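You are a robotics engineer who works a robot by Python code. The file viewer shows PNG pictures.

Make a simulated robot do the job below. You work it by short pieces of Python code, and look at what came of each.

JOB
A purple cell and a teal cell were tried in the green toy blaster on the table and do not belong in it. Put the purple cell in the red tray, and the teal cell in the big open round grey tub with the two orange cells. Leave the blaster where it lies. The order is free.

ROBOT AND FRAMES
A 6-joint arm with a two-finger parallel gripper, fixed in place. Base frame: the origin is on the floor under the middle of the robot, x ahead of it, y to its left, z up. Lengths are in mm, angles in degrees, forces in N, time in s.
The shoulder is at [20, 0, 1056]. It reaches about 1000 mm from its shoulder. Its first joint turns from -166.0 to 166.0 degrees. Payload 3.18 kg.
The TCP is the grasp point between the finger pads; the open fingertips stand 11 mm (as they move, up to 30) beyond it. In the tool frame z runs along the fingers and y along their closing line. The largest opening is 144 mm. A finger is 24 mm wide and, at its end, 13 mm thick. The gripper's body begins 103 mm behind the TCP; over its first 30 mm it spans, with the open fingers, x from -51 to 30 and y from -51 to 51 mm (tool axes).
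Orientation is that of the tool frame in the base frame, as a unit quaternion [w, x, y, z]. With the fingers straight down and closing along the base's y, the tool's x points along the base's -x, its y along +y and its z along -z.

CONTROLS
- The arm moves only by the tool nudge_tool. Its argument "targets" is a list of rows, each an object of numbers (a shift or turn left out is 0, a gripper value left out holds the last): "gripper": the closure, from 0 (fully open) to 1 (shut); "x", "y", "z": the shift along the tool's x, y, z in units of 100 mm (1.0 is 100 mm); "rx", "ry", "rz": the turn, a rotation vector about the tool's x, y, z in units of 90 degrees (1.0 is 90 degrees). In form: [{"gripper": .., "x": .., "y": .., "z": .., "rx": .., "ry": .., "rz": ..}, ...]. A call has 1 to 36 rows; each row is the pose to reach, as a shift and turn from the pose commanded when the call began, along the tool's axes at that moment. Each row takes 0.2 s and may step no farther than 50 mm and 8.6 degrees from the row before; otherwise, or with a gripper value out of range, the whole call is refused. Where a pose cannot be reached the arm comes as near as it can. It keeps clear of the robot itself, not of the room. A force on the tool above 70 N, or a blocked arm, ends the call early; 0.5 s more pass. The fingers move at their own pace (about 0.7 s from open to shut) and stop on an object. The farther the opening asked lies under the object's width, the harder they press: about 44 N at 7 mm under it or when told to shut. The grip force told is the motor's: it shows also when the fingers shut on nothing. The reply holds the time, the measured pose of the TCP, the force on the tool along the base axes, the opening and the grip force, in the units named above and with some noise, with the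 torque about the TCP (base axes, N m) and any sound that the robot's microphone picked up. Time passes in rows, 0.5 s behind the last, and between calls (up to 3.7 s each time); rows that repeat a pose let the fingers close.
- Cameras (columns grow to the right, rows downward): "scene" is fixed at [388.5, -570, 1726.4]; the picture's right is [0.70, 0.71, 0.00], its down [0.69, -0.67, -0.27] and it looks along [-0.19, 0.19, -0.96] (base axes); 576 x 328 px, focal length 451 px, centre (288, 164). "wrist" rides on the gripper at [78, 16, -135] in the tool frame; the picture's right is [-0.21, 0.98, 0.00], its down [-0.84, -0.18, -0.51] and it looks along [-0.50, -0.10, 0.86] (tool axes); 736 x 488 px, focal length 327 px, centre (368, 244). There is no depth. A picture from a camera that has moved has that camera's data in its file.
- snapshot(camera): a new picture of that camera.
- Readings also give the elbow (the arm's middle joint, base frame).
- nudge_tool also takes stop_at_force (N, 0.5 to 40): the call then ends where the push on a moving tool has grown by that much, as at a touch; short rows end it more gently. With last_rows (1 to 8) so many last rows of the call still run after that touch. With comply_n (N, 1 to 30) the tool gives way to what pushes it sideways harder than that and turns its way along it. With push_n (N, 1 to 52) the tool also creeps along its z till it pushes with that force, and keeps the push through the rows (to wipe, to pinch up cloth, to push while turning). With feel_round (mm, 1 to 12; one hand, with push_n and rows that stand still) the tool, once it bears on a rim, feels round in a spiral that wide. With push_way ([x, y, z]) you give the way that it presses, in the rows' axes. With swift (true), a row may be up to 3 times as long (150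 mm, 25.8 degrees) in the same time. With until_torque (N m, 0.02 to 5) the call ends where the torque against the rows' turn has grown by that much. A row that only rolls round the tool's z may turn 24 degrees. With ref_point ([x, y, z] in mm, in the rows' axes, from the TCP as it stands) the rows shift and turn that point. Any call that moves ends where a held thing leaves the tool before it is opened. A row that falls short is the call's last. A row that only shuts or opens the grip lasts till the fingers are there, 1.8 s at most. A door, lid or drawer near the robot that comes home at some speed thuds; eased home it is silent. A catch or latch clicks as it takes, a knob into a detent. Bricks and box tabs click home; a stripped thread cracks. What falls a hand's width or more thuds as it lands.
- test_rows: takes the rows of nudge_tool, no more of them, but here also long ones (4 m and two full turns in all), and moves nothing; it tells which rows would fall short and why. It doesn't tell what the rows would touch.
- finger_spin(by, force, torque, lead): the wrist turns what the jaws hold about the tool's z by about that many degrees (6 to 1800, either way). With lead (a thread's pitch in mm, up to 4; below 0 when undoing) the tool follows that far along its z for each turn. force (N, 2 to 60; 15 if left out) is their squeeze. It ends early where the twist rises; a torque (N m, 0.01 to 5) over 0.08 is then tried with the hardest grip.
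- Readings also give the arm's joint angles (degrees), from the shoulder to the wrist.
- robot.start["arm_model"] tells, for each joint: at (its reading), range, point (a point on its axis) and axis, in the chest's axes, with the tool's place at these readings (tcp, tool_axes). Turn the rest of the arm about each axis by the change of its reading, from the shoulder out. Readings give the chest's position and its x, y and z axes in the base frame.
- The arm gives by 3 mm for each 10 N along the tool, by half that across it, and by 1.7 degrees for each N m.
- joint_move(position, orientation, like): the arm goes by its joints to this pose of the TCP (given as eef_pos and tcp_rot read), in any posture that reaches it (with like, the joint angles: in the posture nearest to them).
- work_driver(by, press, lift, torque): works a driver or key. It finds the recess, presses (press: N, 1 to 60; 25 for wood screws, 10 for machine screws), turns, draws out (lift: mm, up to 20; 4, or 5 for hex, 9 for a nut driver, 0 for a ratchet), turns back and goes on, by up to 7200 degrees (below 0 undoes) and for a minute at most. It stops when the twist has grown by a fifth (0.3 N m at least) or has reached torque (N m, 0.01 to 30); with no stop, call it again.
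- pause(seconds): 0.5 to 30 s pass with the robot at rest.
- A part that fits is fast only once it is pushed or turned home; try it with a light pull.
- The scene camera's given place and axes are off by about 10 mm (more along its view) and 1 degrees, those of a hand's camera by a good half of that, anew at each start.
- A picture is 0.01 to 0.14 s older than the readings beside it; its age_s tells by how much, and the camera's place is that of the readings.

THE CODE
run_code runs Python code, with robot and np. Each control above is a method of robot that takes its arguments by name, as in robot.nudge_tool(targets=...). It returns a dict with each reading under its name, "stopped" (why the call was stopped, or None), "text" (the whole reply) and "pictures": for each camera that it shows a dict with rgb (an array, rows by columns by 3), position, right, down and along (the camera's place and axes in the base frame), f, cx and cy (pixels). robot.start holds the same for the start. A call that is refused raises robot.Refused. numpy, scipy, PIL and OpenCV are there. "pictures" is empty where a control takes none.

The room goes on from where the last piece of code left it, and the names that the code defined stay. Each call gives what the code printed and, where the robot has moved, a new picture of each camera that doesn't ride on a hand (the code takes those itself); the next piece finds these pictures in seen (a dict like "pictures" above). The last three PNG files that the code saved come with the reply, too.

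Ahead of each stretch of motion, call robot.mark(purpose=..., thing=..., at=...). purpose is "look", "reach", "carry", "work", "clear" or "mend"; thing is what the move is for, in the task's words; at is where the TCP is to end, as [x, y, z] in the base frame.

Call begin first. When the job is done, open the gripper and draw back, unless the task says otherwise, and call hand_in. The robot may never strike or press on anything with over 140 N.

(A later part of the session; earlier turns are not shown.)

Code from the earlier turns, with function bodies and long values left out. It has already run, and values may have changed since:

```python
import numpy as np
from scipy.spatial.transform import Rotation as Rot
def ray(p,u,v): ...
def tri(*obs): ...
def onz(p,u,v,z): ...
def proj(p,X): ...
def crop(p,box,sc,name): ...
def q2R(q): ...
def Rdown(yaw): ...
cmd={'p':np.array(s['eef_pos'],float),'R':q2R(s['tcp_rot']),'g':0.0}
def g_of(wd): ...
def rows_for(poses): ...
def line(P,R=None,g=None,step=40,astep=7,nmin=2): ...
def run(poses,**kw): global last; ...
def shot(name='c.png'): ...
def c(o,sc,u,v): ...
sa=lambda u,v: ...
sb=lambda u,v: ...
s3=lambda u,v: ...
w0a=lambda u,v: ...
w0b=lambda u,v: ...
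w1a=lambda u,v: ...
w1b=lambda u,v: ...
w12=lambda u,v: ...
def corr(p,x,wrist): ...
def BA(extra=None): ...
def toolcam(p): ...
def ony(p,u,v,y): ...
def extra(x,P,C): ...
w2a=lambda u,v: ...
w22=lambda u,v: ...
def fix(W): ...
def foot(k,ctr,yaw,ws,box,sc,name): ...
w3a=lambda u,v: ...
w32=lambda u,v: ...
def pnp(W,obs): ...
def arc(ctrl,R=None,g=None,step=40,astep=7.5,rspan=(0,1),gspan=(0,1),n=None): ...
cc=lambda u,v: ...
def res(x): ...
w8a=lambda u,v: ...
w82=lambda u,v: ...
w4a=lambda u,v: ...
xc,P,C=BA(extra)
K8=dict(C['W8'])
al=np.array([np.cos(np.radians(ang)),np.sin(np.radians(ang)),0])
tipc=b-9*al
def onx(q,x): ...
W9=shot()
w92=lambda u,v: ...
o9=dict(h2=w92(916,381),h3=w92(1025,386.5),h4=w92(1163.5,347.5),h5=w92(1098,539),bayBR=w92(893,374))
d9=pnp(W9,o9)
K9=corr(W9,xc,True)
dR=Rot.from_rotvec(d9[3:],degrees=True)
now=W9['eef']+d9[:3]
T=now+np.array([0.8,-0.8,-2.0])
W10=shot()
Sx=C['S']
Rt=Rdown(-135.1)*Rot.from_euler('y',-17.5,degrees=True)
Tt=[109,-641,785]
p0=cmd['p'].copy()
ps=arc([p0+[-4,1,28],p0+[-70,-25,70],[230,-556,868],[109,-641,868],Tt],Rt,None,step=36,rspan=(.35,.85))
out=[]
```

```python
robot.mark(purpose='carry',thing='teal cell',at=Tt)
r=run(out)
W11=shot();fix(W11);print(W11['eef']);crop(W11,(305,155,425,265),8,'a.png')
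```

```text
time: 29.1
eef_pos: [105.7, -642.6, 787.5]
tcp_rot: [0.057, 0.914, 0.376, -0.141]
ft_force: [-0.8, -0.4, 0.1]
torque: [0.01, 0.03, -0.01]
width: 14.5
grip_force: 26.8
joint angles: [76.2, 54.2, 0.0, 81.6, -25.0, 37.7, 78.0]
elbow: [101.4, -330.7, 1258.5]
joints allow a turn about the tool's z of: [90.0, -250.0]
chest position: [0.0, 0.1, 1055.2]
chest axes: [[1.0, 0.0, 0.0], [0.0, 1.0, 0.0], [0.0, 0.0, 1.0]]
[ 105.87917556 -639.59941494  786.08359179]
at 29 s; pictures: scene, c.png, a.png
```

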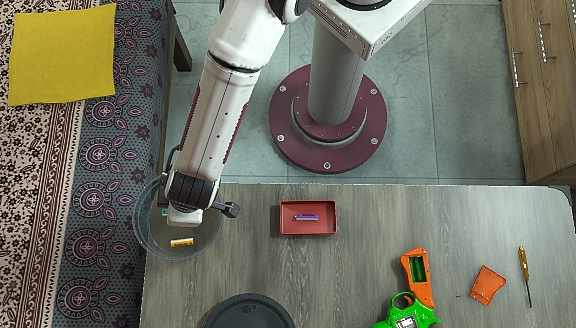

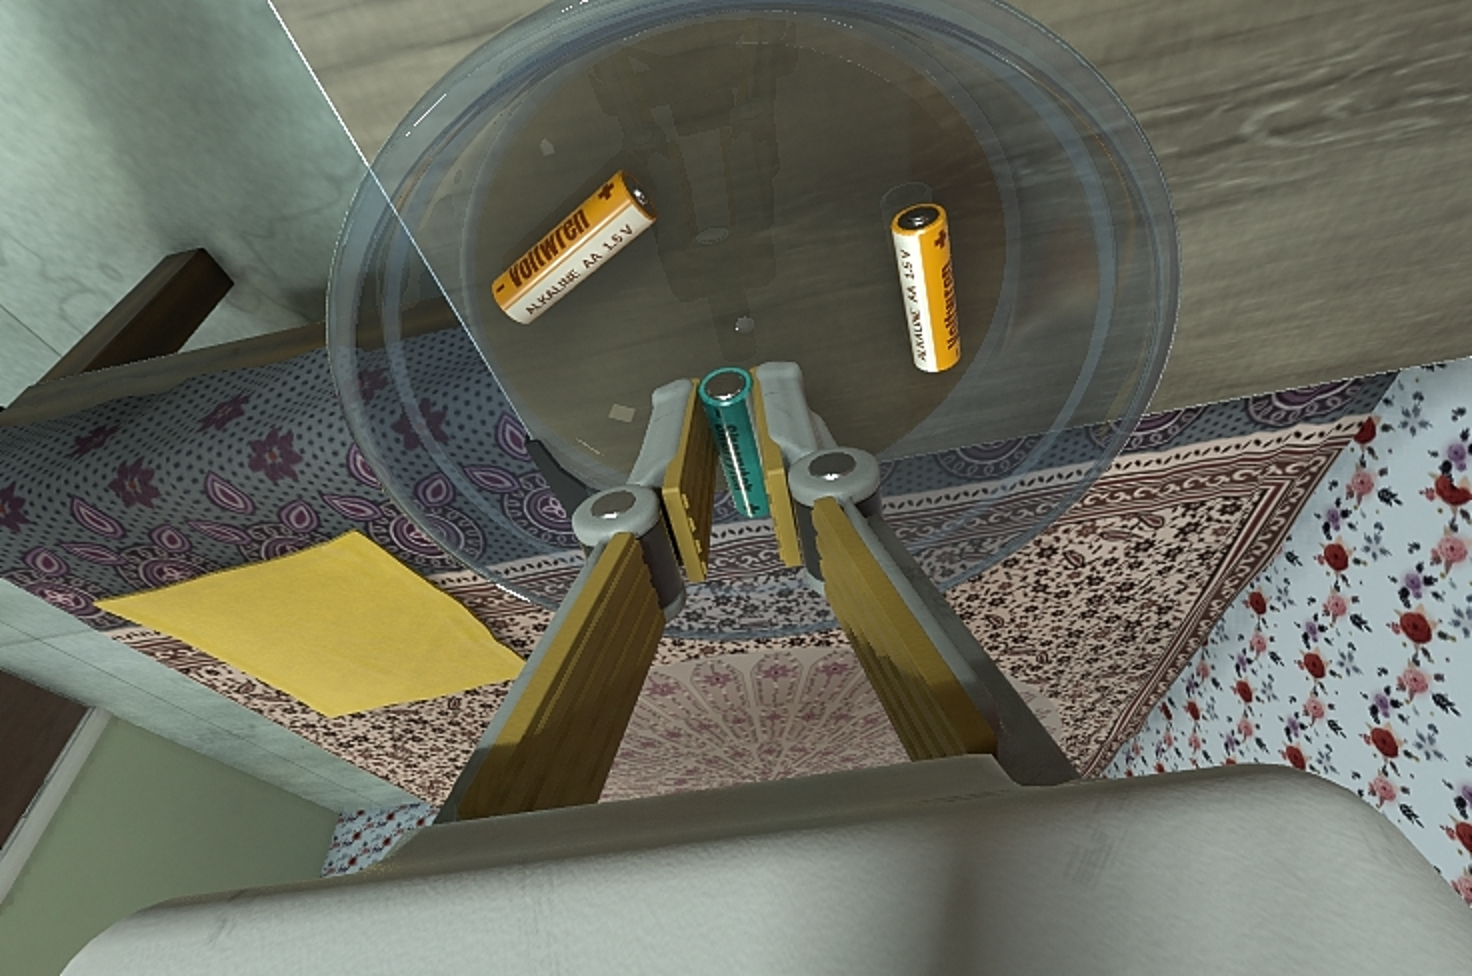

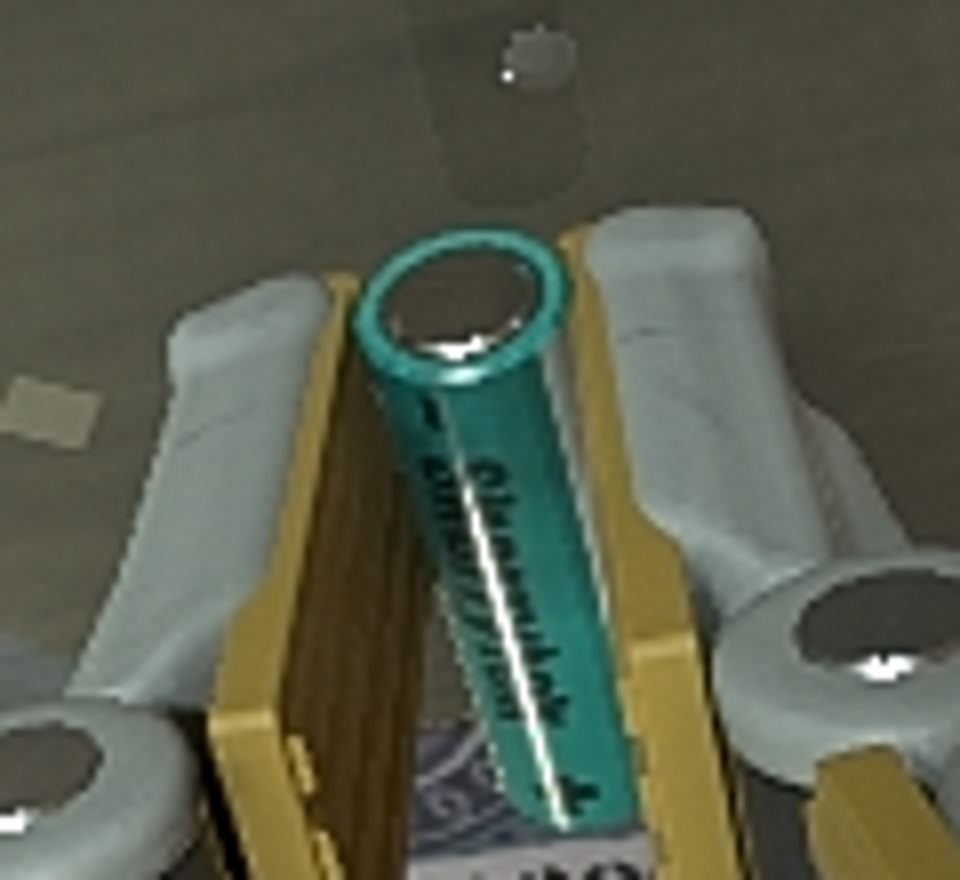

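```python
robot.mark(purpose='carry',thing='teal cell',at=[109,-641,754])
ps=[(np.array([109,-641,z],float),cmd['R'],cmd['g']) for z in (780,775,770,765,761,758,755.5,753,751,749,747,745)]
r=run(ps,stop_at_force=2)
W12=shot();fix(W12);print(W12['eef']);crop(W12,(305,155,425,265),8,'a.png')
```

```text
time: 31.7
eef_pos: [107.4, -642.9, 754.4]
tcp_rot: [0.057, 0.914, 0.376, -0.141]
ft_force: [0.4, 0.3, -0.9]
torque: [-0.03, 0.01, 0.04]
width: 14.5
grip_force: 26.2
joint angles: [76.2, 57.5, 0.0, 81.1, -26.6, 35.2, 80.1]
elbow: [102.4, -342.6, 1238.4]
joints allow a turn about the tool's z of: [90.0, -250.0]
chest position: [0.0, 0.1, 1055.2]
chest axes: [[1.0, 0.0, 0.0], [0.0, 1.0, 0.0], [0.0, 0.0, 1.0]]
stopped in row 11: the force on the tool changed by as much as was asked; the commanded pose now lies on the row's line, as far along as the tool got
[ 107.07917556 -640.79941494  754.08359179]
at 32 s; pictures: scene, c.png, a.png
```

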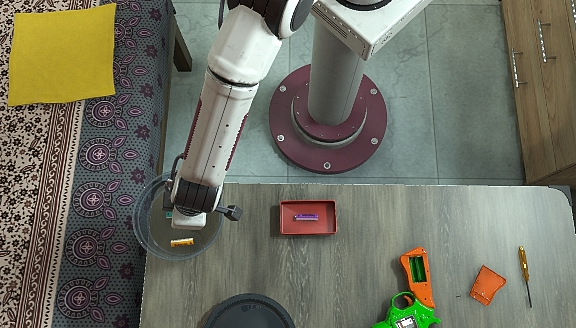

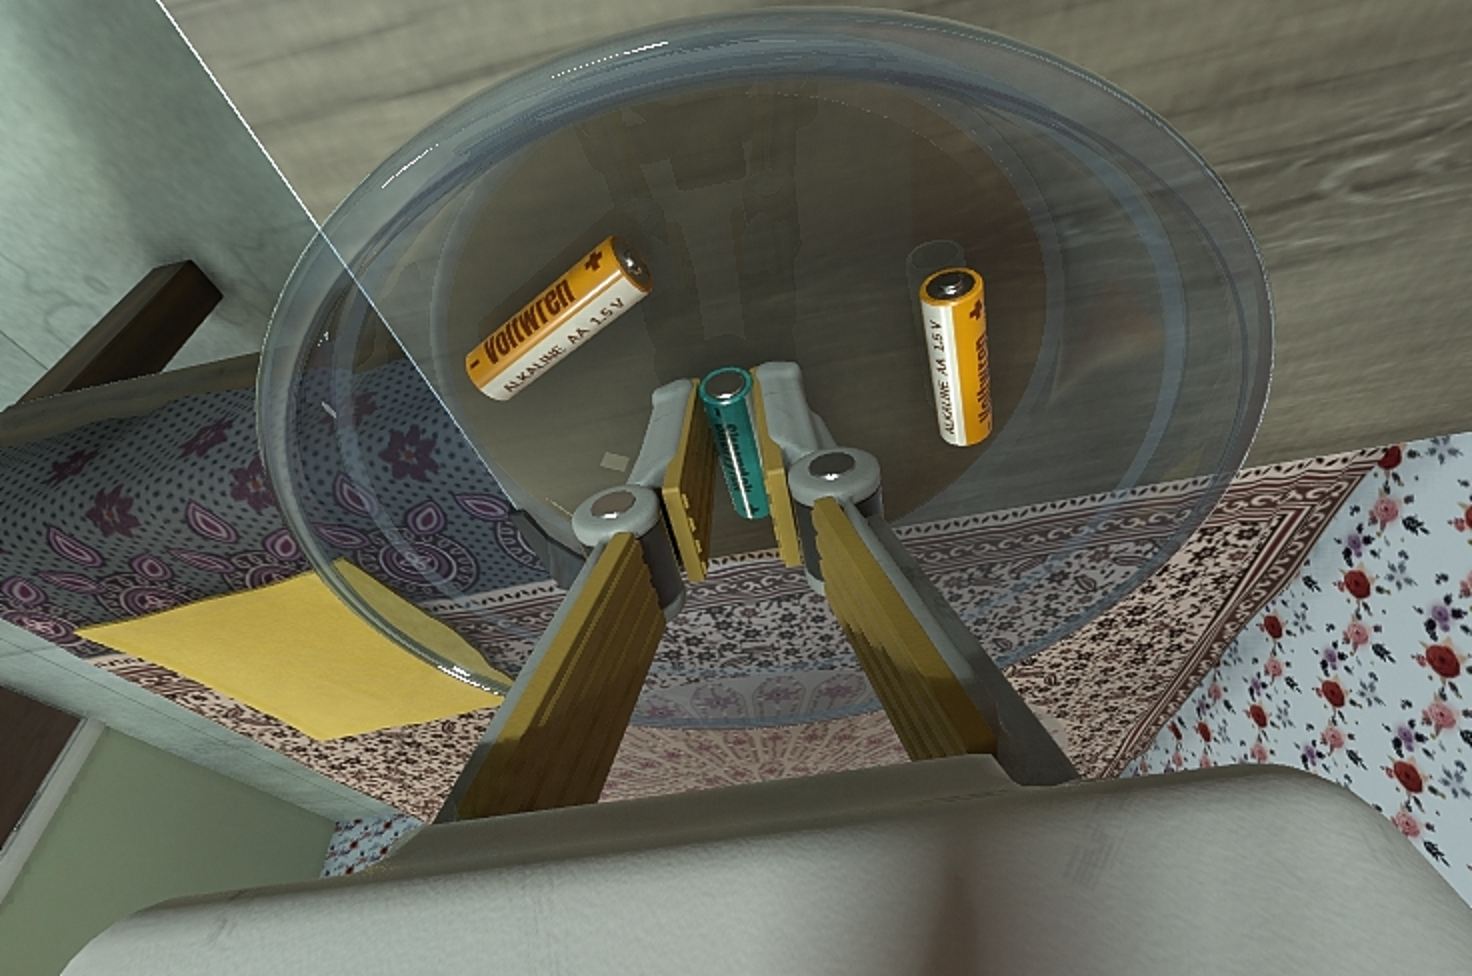

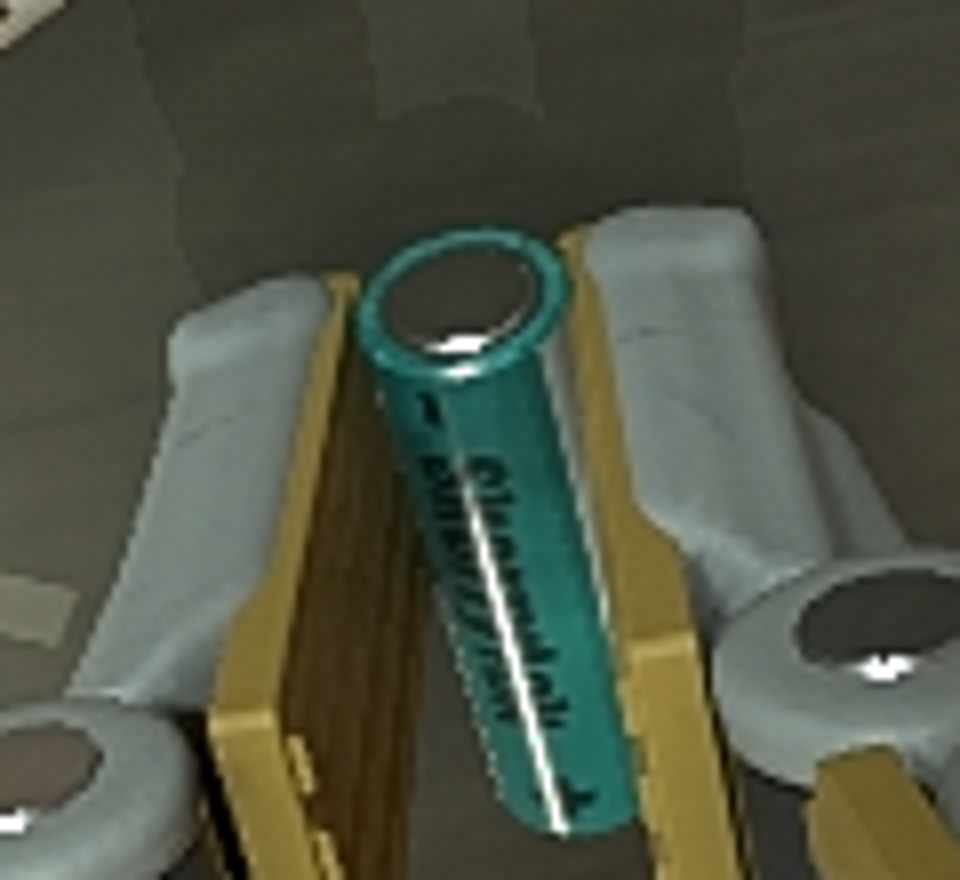

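```python
p0=cmd['p'].copy();g0=cmd['g']
T=[100,-520,930]
robot.mark(purpose='clear',thing='teal cell',at=T)
ps=[(p0,cmd['R'],g_of(18)),(p0+[0,0,.5],cmd['R'],g_of(26)),(p0+[0,0,1],cmd['R'],g_of(28))]
cmd['g']=g_of(28)
ps+=arc([p0+[8,8,70],p0+[5,30,150],T],Rdown(-135.1)*Rot.from_euler('y',-12,degrees=True),0.0,step=36,gspan=(.45,1),rspan=(.3,1))
r=run(ps)
W13=shot()
```

```text
time: 35.9
eef_pos: [100.3, -518.6, 930.4]
tcp_rot: [0.04, 0.918, 0.381, -0.098]
ft_force: [-0.2, 0.1, 0.3]
torque: [0.0, -0.02, 0.0]
width: 144.3
grip_force: 0.1
joint angles: [75.9, 27.7, 0.0, 104.1, -15.5, 42.9, 69.9]
elbow: [72.3, -209.8, 1389.6]
joints allow a turn about the tool's z of: [100.0, -240.0]
chest position: [0.0, 0.1, 1055.2]
chest axes: [[1.0, 0.0, 0.0], [0.0, 1.0, 0.0], [0.0, 0.0, 1.0]]
at 36 s; pictures: scene, c.png
```

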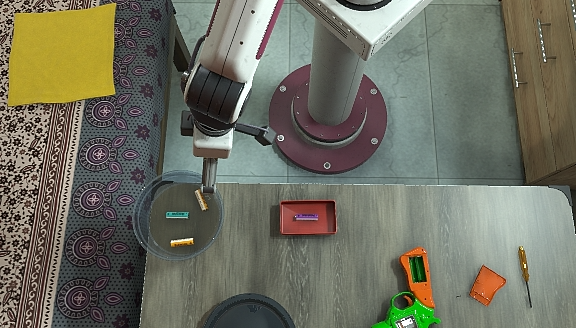

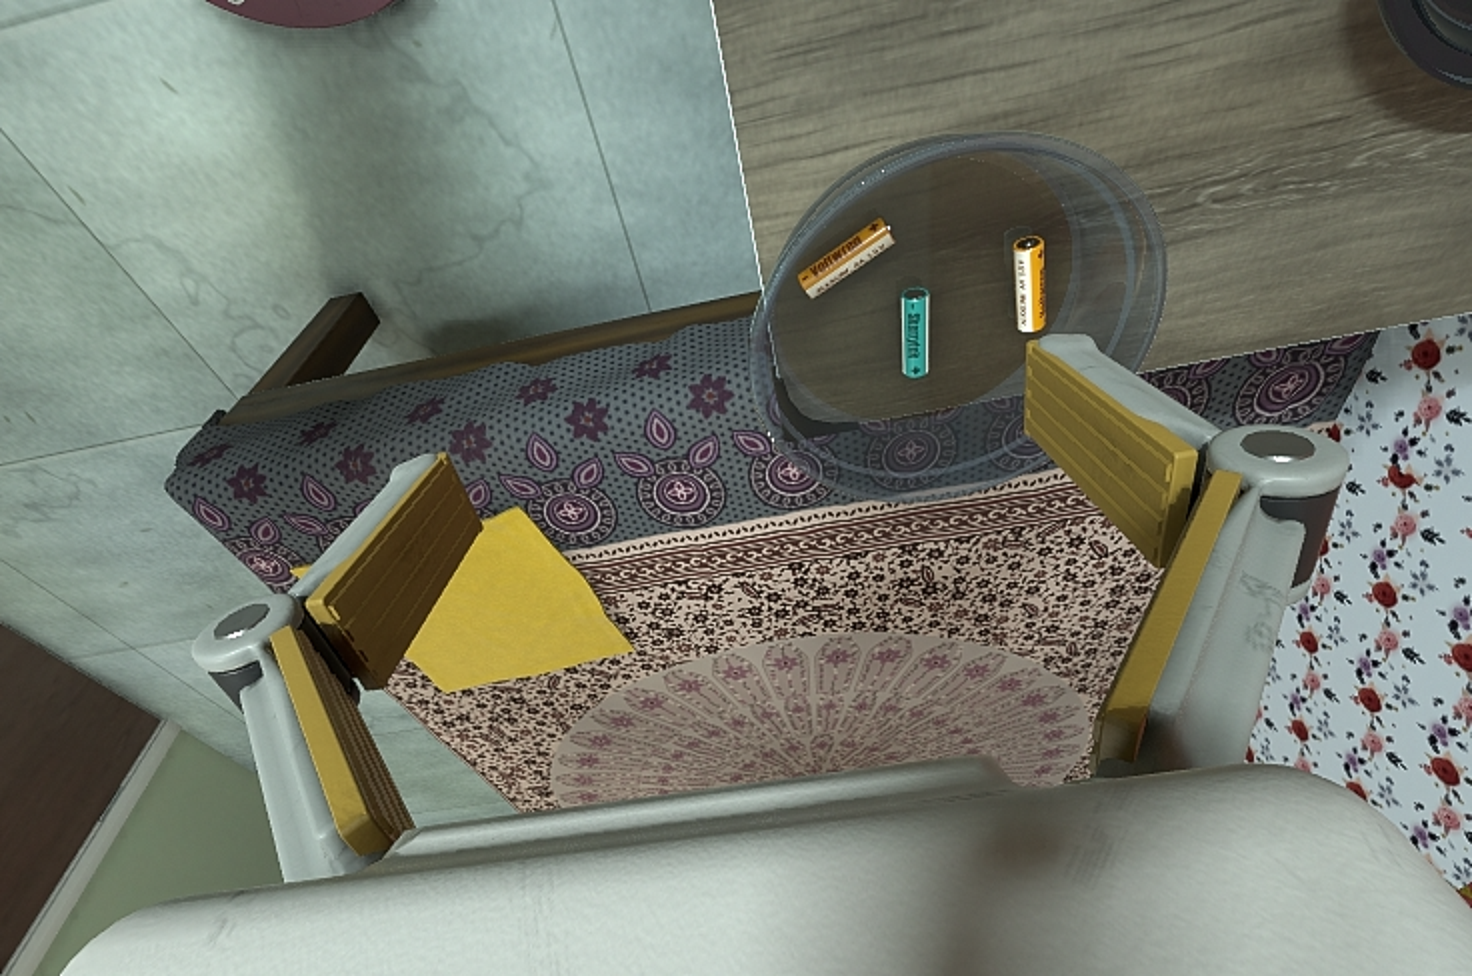

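Request:
hand_in()

```text
Handed in.
```

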